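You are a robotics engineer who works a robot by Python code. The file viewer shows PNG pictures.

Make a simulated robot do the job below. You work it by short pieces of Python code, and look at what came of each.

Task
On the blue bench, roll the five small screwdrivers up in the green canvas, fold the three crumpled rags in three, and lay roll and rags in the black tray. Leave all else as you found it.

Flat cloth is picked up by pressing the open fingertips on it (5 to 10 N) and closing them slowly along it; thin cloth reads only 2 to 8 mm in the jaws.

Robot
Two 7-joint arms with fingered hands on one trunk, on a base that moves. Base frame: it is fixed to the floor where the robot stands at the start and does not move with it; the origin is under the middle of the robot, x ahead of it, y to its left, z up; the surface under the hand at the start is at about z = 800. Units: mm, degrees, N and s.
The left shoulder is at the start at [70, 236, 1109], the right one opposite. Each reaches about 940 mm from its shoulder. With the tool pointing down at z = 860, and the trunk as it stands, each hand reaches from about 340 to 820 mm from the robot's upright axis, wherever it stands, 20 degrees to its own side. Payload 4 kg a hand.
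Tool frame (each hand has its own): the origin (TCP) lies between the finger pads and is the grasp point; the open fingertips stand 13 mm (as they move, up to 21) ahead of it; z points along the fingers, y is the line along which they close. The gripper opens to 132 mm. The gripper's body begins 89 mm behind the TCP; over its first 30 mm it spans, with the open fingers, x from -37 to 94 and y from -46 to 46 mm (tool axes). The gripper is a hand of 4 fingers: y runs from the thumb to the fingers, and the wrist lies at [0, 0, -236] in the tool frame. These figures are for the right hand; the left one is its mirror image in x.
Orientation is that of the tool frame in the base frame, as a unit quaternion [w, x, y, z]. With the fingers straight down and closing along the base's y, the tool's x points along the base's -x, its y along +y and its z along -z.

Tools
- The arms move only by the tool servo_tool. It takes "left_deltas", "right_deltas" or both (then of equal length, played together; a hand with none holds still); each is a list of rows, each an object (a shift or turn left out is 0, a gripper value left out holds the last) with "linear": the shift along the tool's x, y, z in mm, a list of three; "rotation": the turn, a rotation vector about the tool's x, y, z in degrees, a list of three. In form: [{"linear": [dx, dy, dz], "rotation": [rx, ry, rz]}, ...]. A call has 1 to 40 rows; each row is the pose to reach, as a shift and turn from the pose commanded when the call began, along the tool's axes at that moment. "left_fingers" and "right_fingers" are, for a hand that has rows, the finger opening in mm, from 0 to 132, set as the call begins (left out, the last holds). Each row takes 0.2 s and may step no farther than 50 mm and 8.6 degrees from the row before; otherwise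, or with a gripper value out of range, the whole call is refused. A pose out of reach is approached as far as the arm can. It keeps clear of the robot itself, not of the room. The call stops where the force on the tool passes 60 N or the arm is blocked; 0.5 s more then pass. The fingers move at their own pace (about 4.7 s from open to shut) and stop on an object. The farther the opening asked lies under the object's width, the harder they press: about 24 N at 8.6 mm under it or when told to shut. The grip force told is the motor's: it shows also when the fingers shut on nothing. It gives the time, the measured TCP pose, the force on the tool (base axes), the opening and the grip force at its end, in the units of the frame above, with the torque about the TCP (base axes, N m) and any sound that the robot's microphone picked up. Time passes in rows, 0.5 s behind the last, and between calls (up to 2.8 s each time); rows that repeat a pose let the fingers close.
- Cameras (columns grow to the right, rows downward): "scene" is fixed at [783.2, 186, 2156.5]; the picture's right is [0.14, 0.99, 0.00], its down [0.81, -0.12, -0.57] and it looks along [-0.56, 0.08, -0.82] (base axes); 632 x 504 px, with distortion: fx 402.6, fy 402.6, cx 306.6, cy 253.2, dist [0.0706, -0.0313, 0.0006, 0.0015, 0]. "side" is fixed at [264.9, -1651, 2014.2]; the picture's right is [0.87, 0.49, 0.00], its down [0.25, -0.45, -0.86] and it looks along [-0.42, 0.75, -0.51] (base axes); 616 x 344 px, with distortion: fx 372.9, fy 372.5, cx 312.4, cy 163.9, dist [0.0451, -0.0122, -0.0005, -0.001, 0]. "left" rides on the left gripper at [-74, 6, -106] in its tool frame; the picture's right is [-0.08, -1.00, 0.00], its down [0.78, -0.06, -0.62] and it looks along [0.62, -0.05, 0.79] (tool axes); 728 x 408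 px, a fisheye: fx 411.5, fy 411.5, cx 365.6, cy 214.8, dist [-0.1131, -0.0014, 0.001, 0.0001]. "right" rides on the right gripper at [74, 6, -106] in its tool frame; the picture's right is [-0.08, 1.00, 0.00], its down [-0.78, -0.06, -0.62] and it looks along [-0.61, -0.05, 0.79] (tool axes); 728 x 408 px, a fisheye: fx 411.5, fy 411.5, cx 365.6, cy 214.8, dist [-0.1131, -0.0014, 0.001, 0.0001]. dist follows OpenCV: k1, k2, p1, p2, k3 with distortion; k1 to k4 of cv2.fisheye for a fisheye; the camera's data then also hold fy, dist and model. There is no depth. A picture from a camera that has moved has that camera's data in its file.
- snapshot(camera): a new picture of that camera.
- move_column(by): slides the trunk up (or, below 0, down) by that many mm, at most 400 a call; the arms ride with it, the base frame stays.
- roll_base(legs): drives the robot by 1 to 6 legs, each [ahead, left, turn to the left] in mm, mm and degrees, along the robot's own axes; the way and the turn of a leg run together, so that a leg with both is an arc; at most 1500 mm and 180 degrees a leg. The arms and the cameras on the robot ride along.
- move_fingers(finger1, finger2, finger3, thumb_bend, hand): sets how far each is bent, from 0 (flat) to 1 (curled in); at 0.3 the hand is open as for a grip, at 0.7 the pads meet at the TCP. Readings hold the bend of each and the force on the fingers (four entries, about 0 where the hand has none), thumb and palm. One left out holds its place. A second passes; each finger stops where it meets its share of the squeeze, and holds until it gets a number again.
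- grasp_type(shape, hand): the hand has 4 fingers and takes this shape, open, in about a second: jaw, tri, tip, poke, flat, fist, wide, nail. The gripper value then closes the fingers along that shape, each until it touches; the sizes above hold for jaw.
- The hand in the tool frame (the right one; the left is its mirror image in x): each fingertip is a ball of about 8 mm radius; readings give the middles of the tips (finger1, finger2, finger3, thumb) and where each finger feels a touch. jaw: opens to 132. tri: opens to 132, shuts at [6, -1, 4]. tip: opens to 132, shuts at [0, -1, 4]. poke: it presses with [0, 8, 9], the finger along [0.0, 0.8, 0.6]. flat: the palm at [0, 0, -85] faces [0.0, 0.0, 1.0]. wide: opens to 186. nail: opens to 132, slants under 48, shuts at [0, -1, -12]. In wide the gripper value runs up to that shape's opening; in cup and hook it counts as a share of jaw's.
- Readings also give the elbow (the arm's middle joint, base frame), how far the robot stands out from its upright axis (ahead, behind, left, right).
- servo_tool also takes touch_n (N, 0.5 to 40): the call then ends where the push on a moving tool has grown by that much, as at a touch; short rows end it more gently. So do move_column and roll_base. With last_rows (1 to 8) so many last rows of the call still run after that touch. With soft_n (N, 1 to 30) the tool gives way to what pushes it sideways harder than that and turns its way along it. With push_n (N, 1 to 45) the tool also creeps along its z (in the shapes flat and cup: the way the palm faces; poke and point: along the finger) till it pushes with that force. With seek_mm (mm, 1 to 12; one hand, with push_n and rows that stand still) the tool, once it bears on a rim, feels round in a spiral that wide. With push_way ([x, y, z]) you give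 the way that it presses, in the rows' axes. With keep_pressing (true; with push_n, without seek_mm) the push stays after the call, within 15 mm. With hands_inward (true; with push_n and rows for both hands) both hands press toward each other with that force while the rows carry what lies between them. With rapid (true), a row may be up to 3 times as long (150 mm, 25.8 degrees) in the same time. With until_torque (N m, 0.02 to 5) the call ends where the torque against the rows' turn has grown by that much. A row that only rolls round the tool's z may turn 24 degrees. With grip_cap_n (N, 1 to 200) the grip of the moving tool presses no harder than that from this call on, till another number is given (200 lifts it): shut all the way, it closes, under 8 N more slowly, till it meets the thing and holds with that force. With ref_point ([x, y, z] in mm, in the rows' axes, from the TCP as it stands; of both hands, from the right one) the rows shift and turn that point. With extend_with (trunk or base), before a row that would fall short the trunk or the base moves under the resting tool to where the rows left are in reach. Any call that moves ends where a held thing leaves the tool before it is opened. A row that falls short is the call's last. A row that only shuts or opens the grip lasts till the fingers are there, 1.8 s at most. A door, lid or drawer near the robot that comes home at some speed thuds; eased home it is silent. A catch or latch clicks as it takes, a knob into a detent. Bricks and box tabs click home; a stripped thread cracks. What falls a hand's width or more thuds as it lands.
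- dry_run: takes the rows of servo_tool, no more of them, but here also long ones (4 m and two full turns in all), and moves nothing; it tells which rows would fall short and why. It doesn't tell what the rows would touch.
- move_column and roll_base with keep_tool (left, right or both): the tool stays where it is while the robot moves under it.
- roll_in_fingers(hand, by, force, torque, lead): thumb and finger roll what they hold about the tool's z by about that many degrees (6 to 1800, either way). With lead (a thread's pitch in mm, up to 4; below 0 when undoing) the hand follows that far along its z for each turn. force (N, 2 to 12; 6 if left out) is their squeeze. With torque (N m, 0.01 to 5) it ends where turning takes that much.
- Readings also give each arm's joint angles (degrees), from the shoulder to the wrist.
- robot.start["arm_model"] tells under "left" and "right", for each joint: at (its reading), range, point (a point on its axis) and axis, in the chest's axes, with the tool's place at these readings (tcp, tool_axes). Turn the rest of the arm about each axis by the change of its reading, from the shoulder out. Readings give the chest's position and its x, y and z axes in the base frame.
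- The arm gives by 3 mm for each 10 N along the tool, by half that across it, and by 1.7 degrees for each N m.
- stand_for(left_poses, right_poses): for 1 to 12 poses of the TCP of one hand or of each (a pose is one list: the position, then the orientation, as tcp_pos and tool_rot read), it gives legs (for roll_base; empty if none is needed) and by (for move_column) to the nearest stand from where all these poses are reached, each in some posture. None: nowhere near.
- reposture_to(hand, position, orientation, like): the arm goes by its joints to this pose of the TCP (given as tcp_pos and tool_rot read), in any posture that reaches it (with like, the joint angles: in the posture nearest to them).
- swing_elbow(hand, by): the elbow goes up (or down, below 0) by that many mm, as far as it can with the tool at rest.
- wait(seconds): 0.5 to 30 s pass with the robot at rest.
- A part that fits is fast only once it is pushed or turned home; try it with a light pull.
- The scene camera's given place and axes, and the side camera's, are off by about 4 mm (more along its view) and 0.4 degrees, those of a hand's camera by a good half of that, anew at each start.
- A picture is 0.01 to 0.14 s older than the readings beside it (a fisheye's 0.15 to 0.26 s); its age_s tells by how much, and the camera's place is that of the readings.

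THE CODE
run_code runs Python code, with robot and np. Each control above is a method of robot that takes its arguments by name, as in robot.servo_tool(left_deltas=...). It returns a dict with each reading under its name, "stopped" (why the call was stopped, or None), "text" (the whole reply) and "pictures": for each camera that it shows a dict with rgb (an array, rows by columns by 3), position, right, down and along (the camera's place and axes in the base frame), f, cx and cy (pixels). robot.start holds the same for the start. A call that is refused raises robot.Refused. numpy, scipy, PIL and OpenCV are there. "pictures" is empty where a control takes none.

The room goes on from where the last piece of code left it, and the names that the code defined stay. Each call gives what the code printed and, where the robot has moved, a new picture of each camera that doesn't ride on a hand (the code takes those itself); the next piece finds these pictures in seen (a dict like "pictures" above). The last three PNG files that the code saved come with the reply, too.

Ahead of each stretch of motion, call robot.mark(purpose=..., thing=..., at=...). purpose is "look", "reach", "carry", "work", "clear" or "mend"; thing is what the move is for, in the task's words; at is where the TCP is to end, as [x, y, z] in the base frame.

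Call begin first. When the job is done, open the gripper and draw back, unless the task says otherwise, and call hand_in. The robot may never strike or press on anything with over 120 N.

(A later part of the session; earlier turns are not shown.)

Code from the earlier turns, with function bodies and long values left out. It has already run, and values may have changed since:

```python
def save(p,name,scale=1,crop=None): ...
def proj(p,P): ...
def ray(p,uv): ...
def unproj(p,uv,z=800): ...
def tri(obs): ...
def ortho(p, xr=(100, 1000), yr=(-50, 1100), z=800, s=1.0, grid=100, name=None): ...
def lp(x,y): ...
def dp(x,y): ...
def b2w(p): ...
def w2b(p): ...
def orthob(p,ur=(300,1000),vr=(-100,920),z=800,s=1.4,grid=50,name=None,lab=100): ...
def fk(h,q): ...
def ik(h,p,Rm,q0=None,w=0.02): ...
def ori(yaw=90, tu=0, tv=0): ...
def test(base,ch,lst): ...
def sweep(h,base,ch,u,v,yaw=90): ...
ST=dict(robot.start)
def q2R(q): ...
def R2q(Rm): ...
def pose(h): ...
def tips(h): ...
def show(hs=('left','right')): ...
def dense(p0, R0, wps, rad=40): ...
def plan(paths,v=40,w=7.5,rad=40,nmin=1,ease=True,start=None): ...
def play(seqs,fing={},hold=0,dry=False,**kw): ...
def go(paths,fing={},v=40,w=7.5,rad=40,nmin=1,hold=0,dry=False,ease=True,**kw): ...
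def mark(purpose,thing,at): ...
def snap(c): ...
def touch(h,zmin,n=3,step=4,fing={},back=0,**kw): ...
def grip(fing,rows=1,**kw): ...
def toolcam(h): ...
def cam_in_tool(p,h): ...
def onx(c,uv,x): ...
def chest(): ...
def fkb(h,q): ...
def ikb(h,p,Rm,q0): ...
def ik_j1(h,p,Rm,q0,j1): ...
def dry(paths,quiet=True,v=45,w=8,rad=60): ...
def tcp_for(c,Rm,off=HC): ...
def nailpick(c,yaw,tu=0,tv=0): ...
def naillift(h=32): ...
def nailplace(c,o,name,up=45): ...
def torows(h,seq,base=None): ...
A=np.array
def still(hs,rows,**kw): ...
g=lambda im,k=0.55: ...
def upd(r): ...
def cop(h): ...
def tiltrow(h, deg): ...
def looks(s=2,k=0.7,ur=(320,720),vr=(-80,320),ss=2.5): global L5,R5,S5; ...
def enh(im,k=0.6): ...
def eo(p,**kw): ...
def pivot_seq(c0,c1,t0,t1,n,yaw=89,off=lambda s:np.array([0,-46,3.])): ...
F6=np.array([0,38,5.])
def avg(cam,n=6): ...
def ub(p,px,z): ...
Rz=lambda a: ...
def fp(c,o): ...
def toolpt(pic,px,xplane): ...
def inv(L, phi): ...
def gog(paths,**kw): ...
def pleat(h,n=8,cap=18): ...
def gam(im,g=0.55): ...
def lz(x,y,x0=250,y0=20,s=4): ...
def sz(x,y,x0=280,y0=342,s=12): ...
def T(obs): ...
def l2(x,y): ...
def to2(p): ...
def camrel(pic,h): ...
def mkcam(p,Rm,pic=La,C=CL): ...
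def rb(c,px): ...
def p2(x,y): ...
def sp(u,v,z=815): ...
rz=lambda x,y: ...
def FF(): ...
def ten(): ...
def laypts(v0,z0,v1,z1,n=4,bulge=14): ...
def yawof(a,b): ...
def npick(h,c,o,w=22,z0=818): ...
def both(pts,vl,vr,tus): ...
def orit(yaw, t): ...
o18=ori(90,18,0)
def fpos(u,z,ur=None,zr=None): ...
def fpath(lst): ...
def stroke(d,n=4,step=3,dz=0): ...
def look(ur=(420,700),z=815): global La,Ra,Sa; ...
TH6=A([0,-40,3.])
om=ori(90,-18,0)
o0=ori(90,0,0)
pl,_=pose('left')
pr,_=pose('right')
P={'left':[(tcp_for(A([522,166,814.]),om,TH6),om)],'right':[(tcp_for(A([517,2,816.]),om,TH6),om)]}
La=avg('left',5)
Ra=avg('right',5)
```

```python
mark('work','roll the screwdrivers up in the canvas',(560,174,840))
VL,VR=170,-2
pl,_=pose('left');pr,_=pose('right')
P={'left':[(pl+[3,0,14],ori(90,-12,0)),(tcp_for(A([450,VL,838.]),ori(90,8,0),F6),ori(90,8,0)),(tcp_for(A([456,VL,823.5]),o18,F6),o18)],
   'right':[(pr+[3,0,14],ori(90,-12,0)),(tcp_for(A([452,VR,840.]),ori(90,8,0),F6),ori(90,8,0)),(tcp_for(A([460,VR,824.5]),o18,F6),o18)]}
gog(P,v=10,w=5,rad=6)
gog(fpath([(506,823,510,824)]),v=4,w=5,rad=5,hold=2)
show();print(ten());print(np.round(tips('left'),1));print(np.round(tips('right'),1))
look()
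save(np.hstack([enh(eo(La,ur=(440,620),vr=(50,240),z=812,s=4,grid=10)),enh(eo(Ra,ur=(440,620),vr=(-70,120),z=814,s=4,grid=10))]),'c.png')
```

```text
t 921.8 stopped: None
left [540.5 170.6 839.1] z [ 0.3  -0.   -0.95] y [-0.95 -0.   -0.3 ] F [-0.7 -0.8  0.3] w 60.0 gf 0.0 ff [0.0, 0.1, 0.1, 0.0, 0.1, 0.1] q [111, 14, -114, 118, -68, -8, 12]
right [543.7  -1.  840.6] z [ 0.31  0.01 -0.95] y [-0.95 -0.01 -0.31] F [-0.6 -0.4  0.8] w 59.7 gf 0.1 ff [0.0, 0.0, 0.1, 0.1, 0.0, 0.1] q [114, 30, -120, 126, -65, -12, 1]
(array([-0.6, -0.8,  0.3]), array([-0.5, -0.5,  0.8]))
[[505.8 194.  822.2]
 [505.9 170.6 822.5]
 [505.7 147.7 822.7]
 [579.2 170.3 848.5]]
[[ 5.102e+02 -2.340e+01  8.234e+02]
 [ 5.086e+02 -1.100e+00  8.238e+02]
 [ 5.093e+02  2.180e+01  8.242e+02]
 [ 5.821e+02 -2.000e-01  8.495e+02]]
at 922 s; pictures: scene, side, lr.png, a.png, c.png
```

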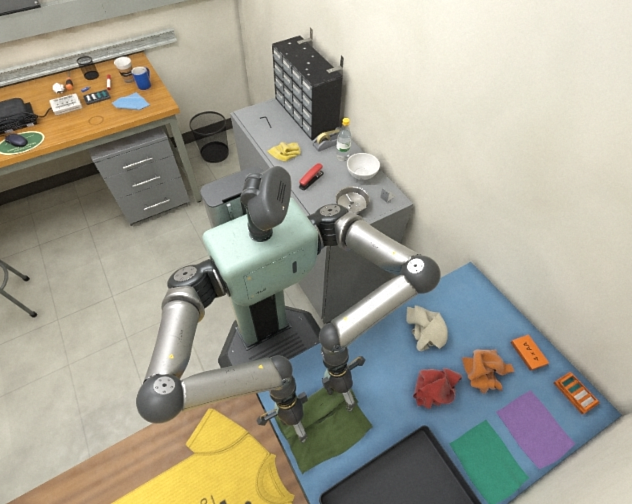

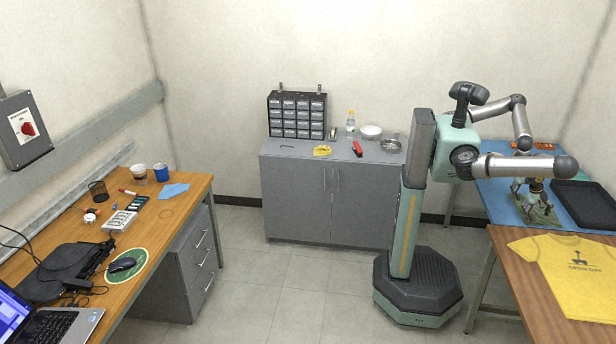

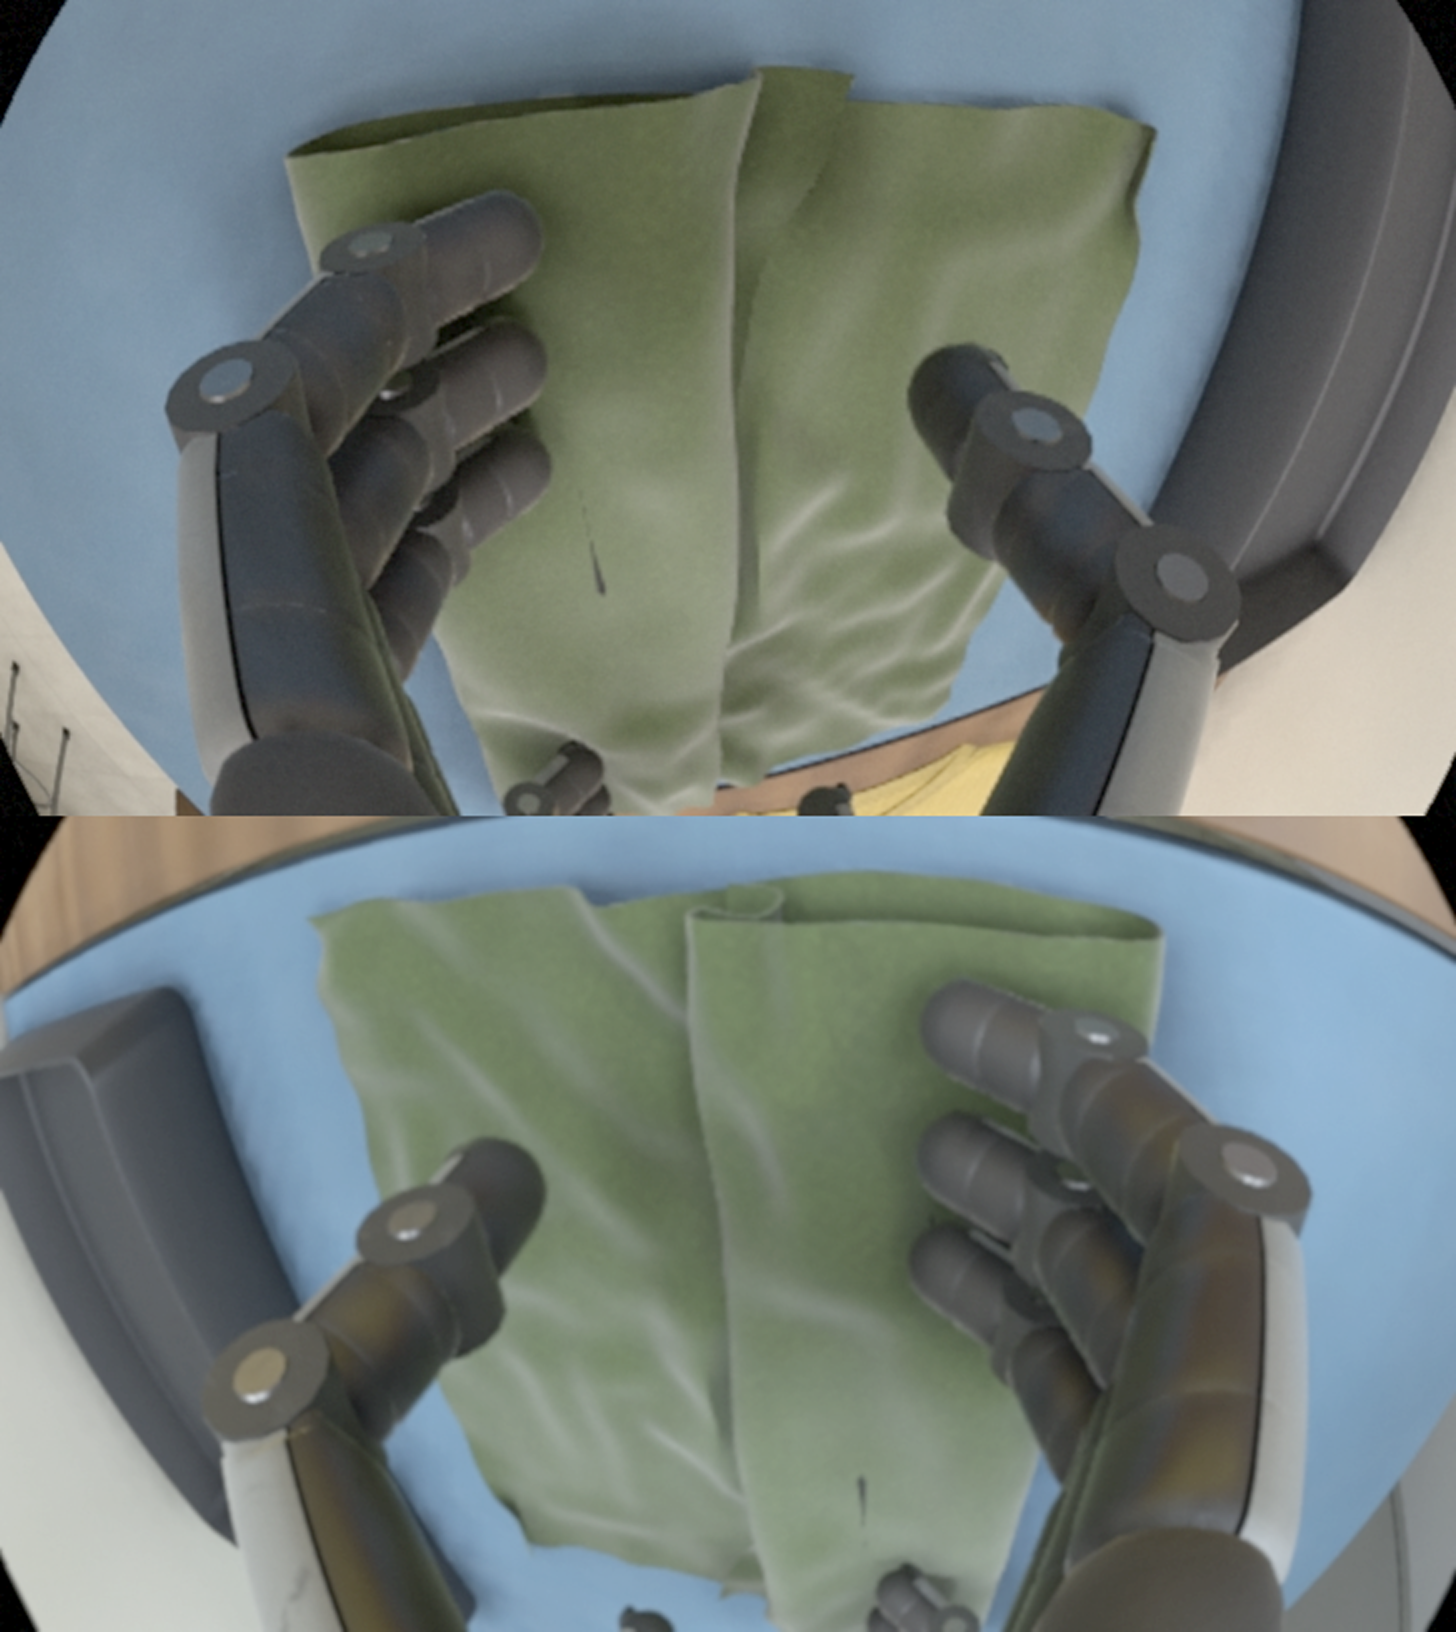

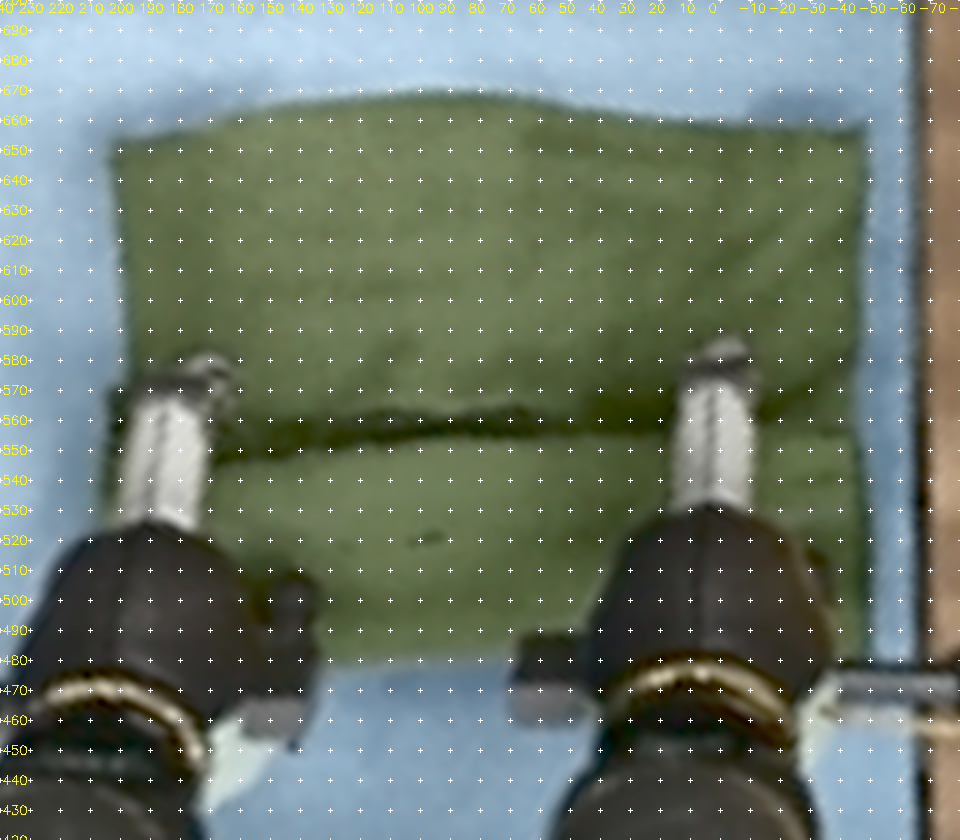

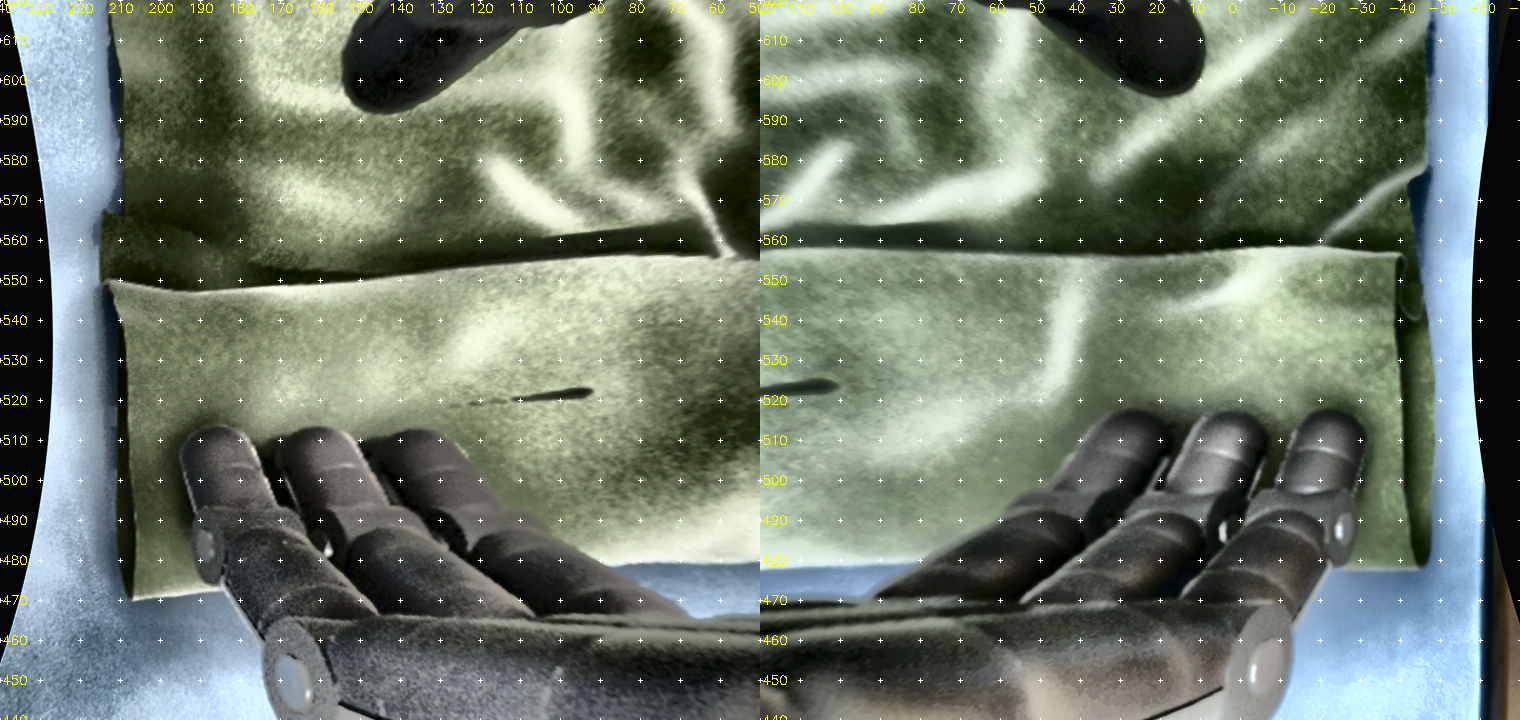

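```python
def toolpt(pic,h,px,xs):
    p,Rm=pose(h)
    o_,d_=rb(pic,px)
    ot=Rm.T@(o_-p); dt=Rm.T@d_
    return np.round(ot+dt*(xs-ot[0])/dt[0],1)
for nm,px,xs in [('tip1',(503,232),-23),('disc1a',(372,243),-32),('disc1b',(228,381),-33),('thumbtip',(953,392),0),('tdisc a',(1036,424),-11),('tdisc b',(1181,576),-12)]:
    print(nm,toolpt(La,'left',p2(*px),xs))
p,Rm=pose('left');print(np.round((tips('left')-p)@Rm,1),ST['left_bend'])
for nm,px,xs in [('w0 tip',(700,365),0),('w0 disc a',(578,373),-9),('w0 disc b',(430,512),-10),('nail tip',(605,425),0),('nail disc a',(443,404),-9),('nail disc b',(270,535),-10),('132 disc a',(290,245),-32),('132 disc b',(272,367),-33)]:
    print(nm,toolpt(La,'left',p2(*px),xs))
```

```text
tip1 [-23.   36.5   2.5]
disc1a [-32.   48.1 -20. ]
disc1b [-33.   52.1 -51.7]
thumbtip [  0.  -35.9   1.3]
tdisc a [-11.  -40.8 -21. ]
tdisc b [-12.  -52.6 -51. ]
[[-23.4  38.2   5.5]
 [ -0.   38.    5.3]
 [ 22.9  38.1   5. ]
 [  0.3 -39.8   2.8]] [0.52, 0.52, 0.52, 0.52]
w0 tip [0.  5.8 4. ]
w0 disc a [ -9.   22.7 -13.2]
w0 disc b [-10.   35.5 -43.5]
nail tip [  0.  19. -13.]
nail disc a [ -9.   40.1 -22. ]
nail disc b [-10.   55.2 -50.1]
132 disc a [-32.   61.3 -19.6]
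132 disc b [-33.   47.7 -49.1]
at 922 s; pictures: none, as the robot has not moved
```

```python
mark('work','roll the screwdrivers up in the canvas: snug the first turn',(475,166,832))
pl,_=pose('left');pr,_=pose('right')
P={'left':[(pl+[0,0,14],o18),(tcp_for(A([572,168,843.]),o0,TH6),o0),(tcp_for(A([567,166,826.]),om,TH6),om),(tcp_for(A([562,166,815.]),om,TH6),om)],
   'right':[(pr+[0,0,14],o18),(tcp_for(A([578,0,845.]),o0,TH6),o0),(tcp_for(A([574,2,829.]),om,TH6),om),(tcp_for(A([570,2,818.5]),om,TH6),om)]}
gog(P,v=10,w=5,rad=6)
P={'left':[(tcp_for(A([510,166,815.]),om,TH6),om)],'right':[(tcp_for(A([508,2,818.5]),om,TH6),om)]}
gog(P,v=5,w=5,rad=6,hold=2)
show();print(ten())
def look2(ur=(420,600),z=813):
    look()
    save(np.hstack([enh(eo(La,ur=ur,vr=(50,240),z=z,s=4,grid=10)),enh(eo(Ra,ur=ur,vr=(-70,120),z=z+2,s=4,grid=10))]),'c.png')
look2()
```

```text
t 928.5 stopped: None
left [472.3 165.7 830.1] z [-0.31  0.   -0.95] y [-0.95 -0.    0.31] F [ 0.3 -0.2  0.7] w 60.0 gf 0.0 ff [0.0, 0.1, 0.0, 0.0, 0.1, 0.1] q [105, 14, -112, 101, -71, 28, -4]
right [470.7   1.9 833.4] z [-0.31  0.   -0.95] y [-0.95  0.    0.31] F [ 0.5 -0.2  0. ] w 60.0 gf 0.1 ff [0.1, 0.0, 0.0, 0.0, 0.0, 0.0] q [109, 27, -118, 110, -70, 27, -10]
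(array([ 0.4, -0.5,  0.4]), array([ 0.6, -0.2, -0. ]))
at 929 s; pictures: scene, side, lr.png, a.png, c.png
```

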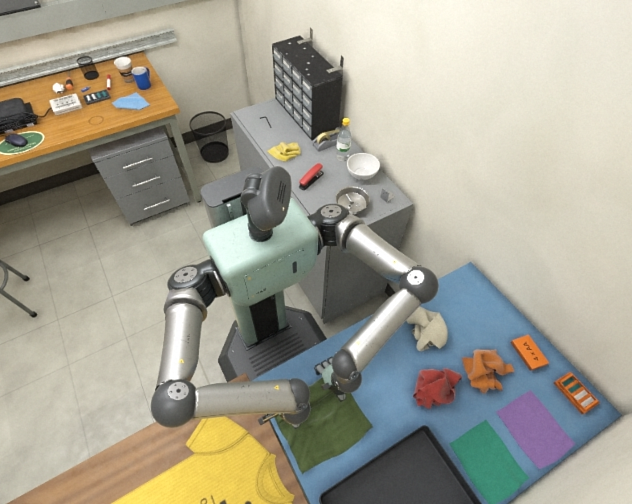

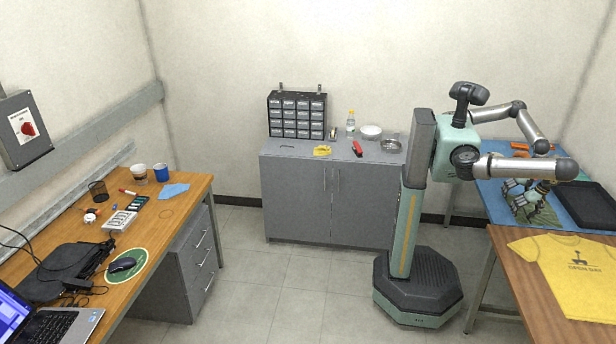

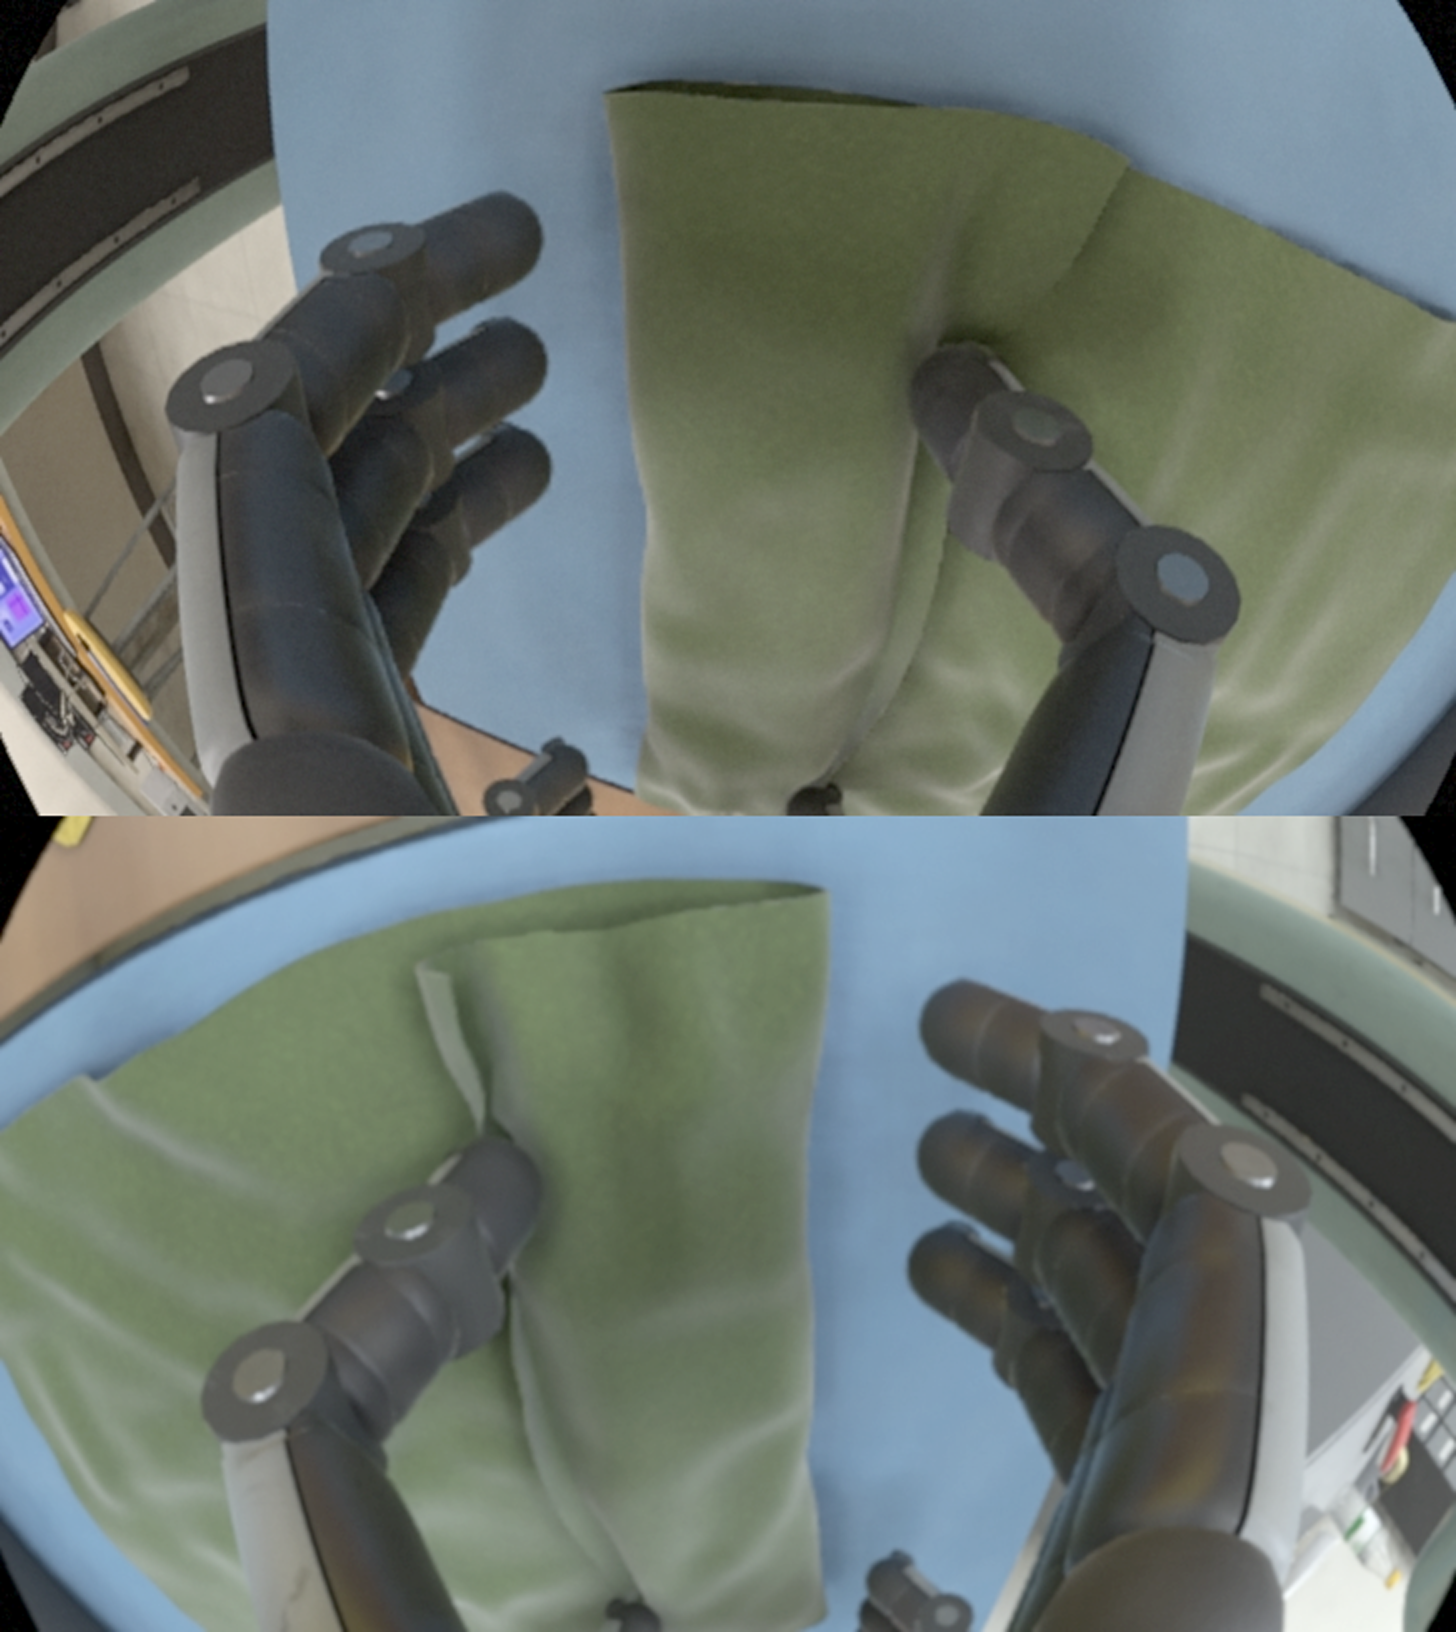

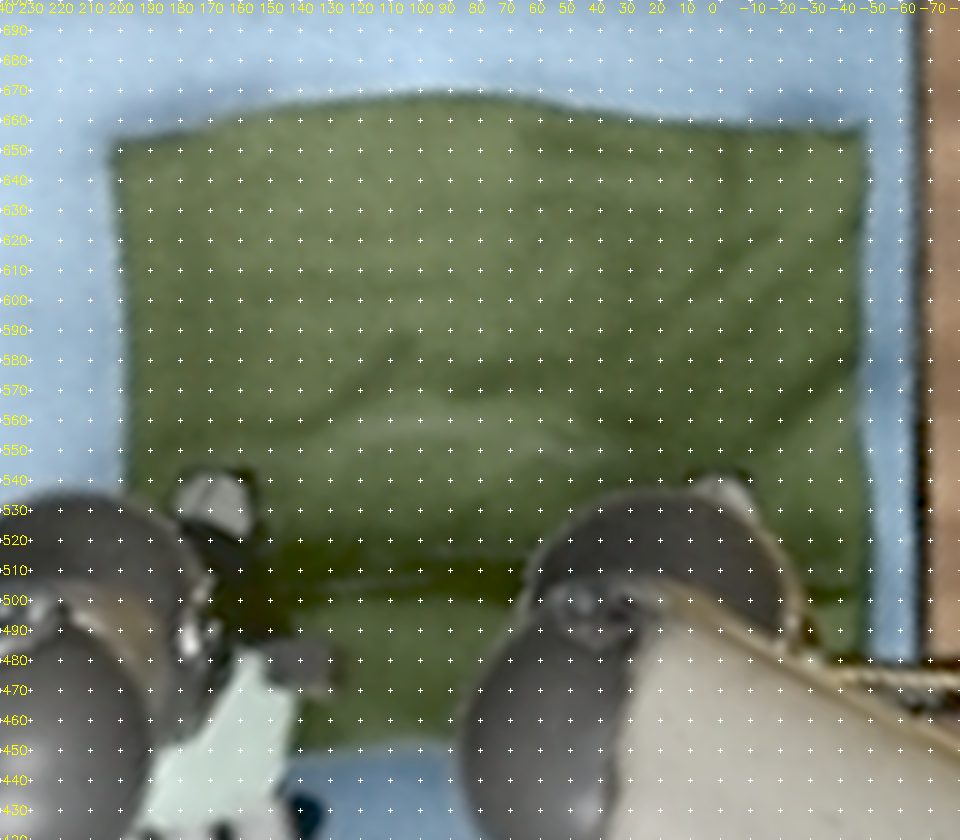

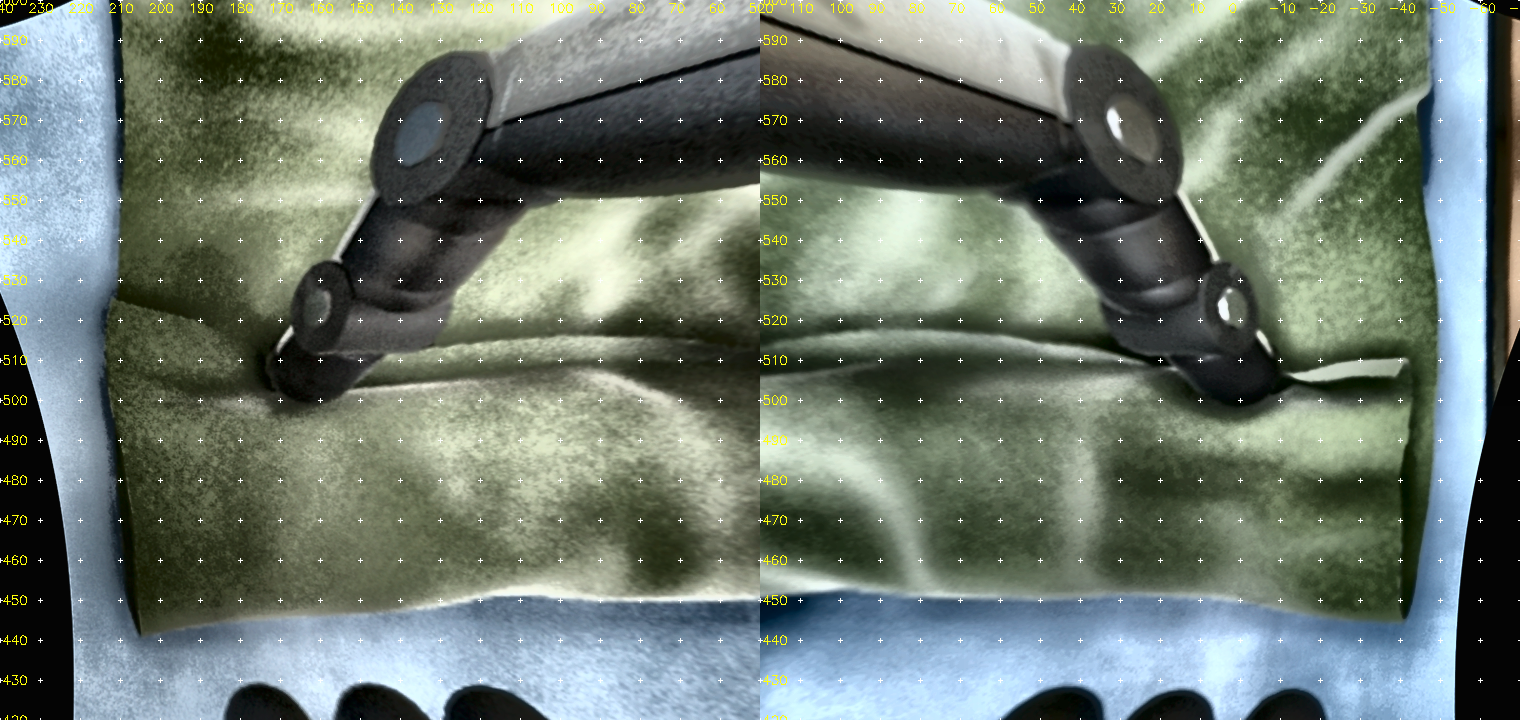

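```python
mark('work','roll the screwdrivers up in the canvas',(450,168,830))
pl,_=pose('left');pr,_=pose('right')
o12=ori(90,12,0)
gog({'left':[(pl+[4,0,18],om),((440,168,858),o12)],'right':[(pr+[4,0,18],om),((442,0,860),o12)]},v=12,w=6,rad=8)
for h in ('left','right'): upd(robot.move_fingers(finger1=0.97,finger2=0.97,finger3=0.97,thumb_bend=0.3,hand=h))
show()
for h in ('left','right'):
    p,Rm=pose(h);print(np.round((tips(h)-p)@Rm,1),ST[h+'_bend'])
look()
```

```text
t 933.0 stopped: None
left [440.3 168.1 858.1] z [ 0.21 -0.   -0.98] y [-0.98 -0.01 -0.21] F [-0.4 -0.8  0.3] w 55.5 gf 0.0 ff [0.0, 0.0, 0.0, 0.0, 0.0, 0.0] q [114, 13, -109, 132, -70, -2, 27]
right [ 4.420e+02 -5.000e-01  8.601e+02] z [ 0.21  0.   -0.98] y [-0.98 -0.   -0.21] F [ 0.2 -0.4  0.1] w 46.0 gf 0.1 ff [0.0, 0.0, 0.0, 0.1, 0.1, 0.0] q [117, 30, -114, 142, -70, -5, 17]
[[-23.2 -22.3 -35.2]
 [  0.1 -22.4 -35. ]
 [ 23.1 -21.2 -35.6]
 [  0.3 -75.8   4.1]] [0.95, 0.95, 0.95, 0.29]
[[ 22.7  -5.9  -8.9]
 [  0.4  -4.7  -8.8]
 [-22.8  -5.2  -9. ]
 [ -0.4 -58.6   6.7]] [0.79, 0.79, 0.79, 0.53]
at 933 s; pictures: scene, side, lr.png, a.png
```

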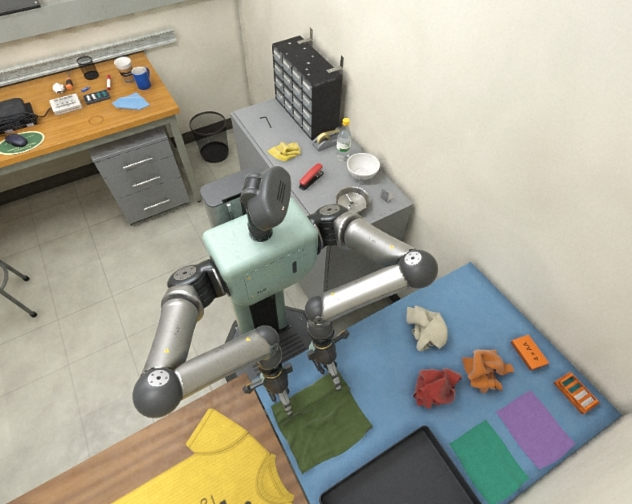

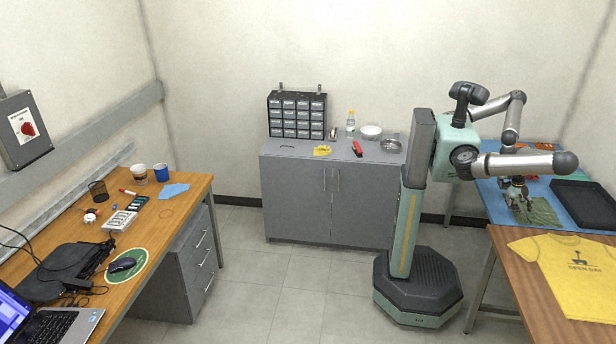

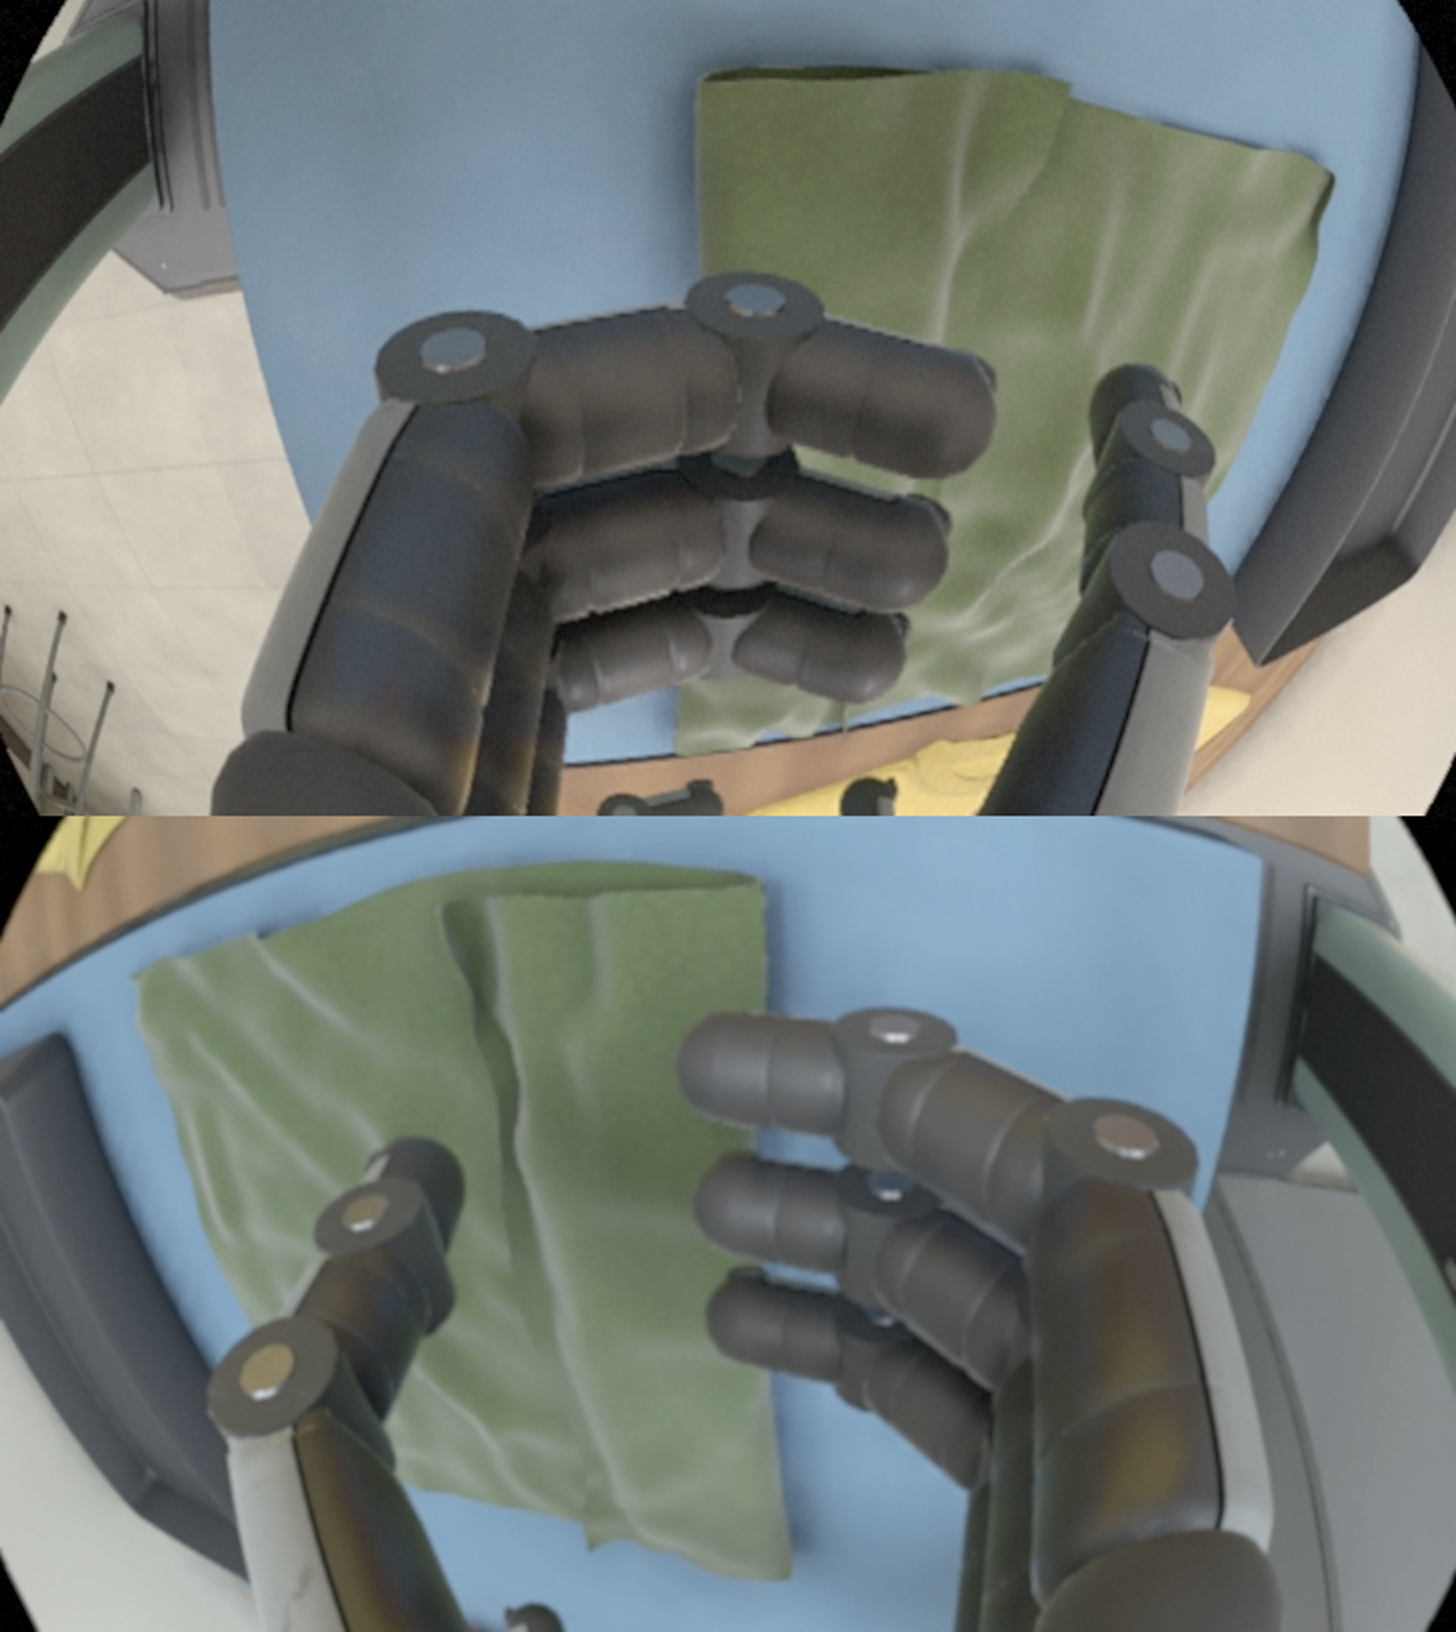

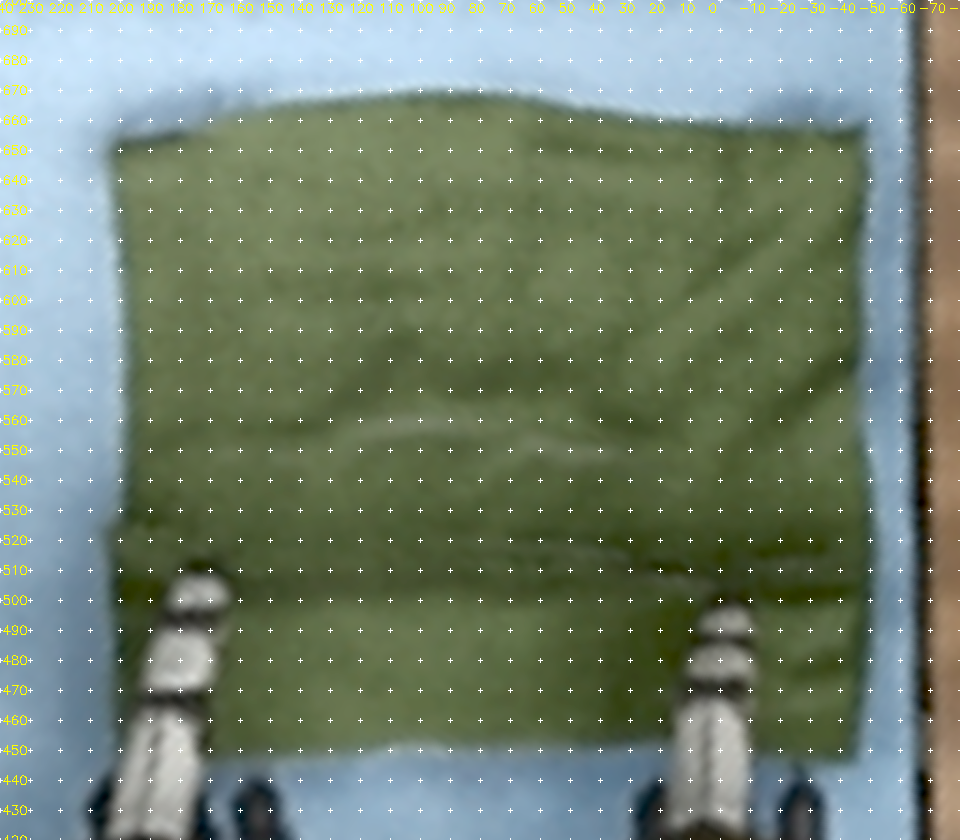

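```python
for nm,px,xs in [('tip',(935,412),-23),('disc a',(755,300),-32),('disc b',(453,350),-33)]:
    print('L',nm,toolpt(La,'left',p2(*px),xs))
for nm,px,xs in [('tip',(730,1065-816),23),('disc a',(895,1030-816),32),('disc b',(1125,1135-816),33)]:
    print('R',nm,toolpt(Ra,'right',p2(*px),xs))
snap('right');Rb=snap('right');save(gam(Rb['rgb'],0.65),'r.png',2)
```

```text
L tip [-23.  -19.9 -36.3]
L disc a [-32.    0.5 -30.9]
L disc b [-33.   28.9 -44.9]
R tip [23.   2.   1.1]
R disc a [32.  23.8 -9.8]
R disc b [ 33.   43.6 -39.1]
at 933 s; pictures: r.png
```

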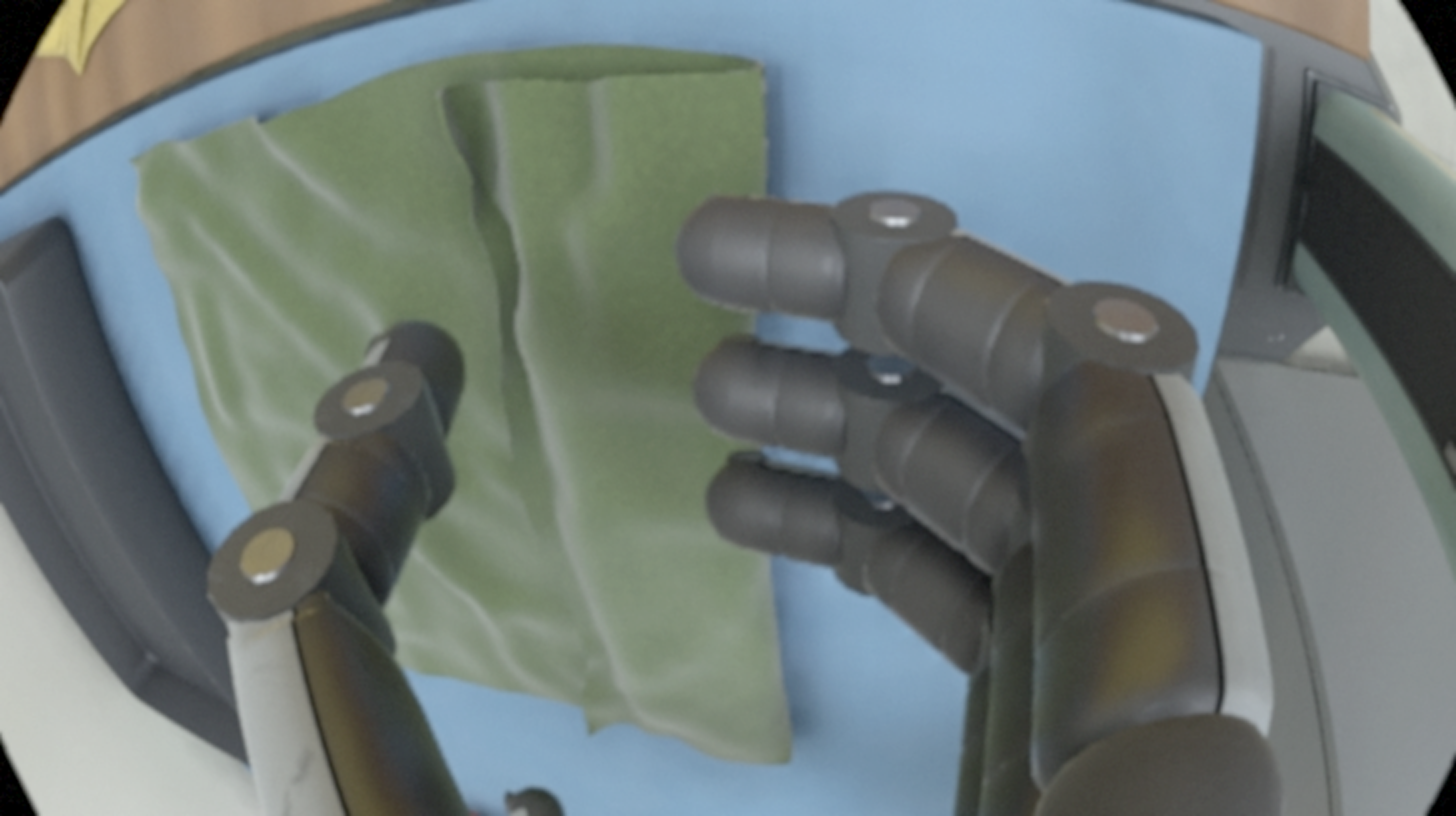

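```python
PM=A([0,15,-38.]); o26=ori(90,26,0)
VL,VR=168,0
def ppath(lst):
    return {'left':[(tcp_for(A([x[0],VL,x[1]],float),o26,PM),o26) for x in lst],'right':[(tcp_for(A([x[2],VR,x[3]],float),o26,PM),o26) for x in lst]}
def pad(h):
    p,Rm=pose(h); return np.round(p+Rm@PM,1)
DW=[float(x) for x in o26.T@A([0,0,-1.])]
def pstroke(dl,dr=None,n=3,step=4):
    dr=dl if dr is None else dr
    k=int(np.ceil(max(dl,dr)/step)); seqs={}
    for h,d in (('left',dl),('right',dr)):
        p,Rm=pose(h); seqs[h]=[(p+A([d*(i+1)/k,0,0]),o26) for i in range(k)]
    r=play(seqs,push_n=n,push_way=DW); print(pad('left'),pad('right')); return r
gog(ppath([(452,855,454,857),(452,830,454,832)]),v=10,w=5,rad=8)
for h in ('left','right'):
    p,Rm=pose(h);print(np.round((tips(h)-p)@Rm,1),ST[h+'_bend'],np.round(tips(h)[3],1))
still(['left','right'],5,push_n=3,push_way=DW)
show();print(pad('left'),pad('right'))
look()
```

```text
[[-22.3 -21.8 -37.7]
 [  0.1 -22.6 -38. ]
 [ 23.  -21.2 -38.3]
 [  0.2 -76.    2.8]] [0.97, 0.97, 0.97, 0.19] [551.8 168.6 833.3]
[[ 23.2 -21.4 -38.1]
 [  0.3 -20.7 -37.9]
 [-23.1 -21.3 -39.4]
 [ -0.4 -75.8   2.8]] [0.97, 0.97, 0.97, 0.2] [5.540e+02 5.000e-01 8.343e+02]
t 936.6 stopped: None
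left [482.2 168.  800.1] z [ 0.44 -0.   -0.9 ] y [-0.9  -0.   -0.44] F [-0.6 -0.5  0.9] w 57.0 gf 0.1 ff [0.0, 0.0, 0.0, 0.0, 0.0, 0.0] q [111, 3, -122, 130, -68, -24, 33]
right [484.1   0.  800.9] z [ 0.44  0.   -0.9 ] y [-0.9   0.   -0.44] F [-0.3 -0.2  2. ] w 57.4 gf 0.1 ff [0.0, 0.1, 0.0, 0.1, 0.0, 0.1] q [107, 25, -122, 138, -71, -32, 21]
[452.1 168.  827.8] [454.   -0.  828.6]
at 937 s; pictures: scene, side, lr.png, a.png
```

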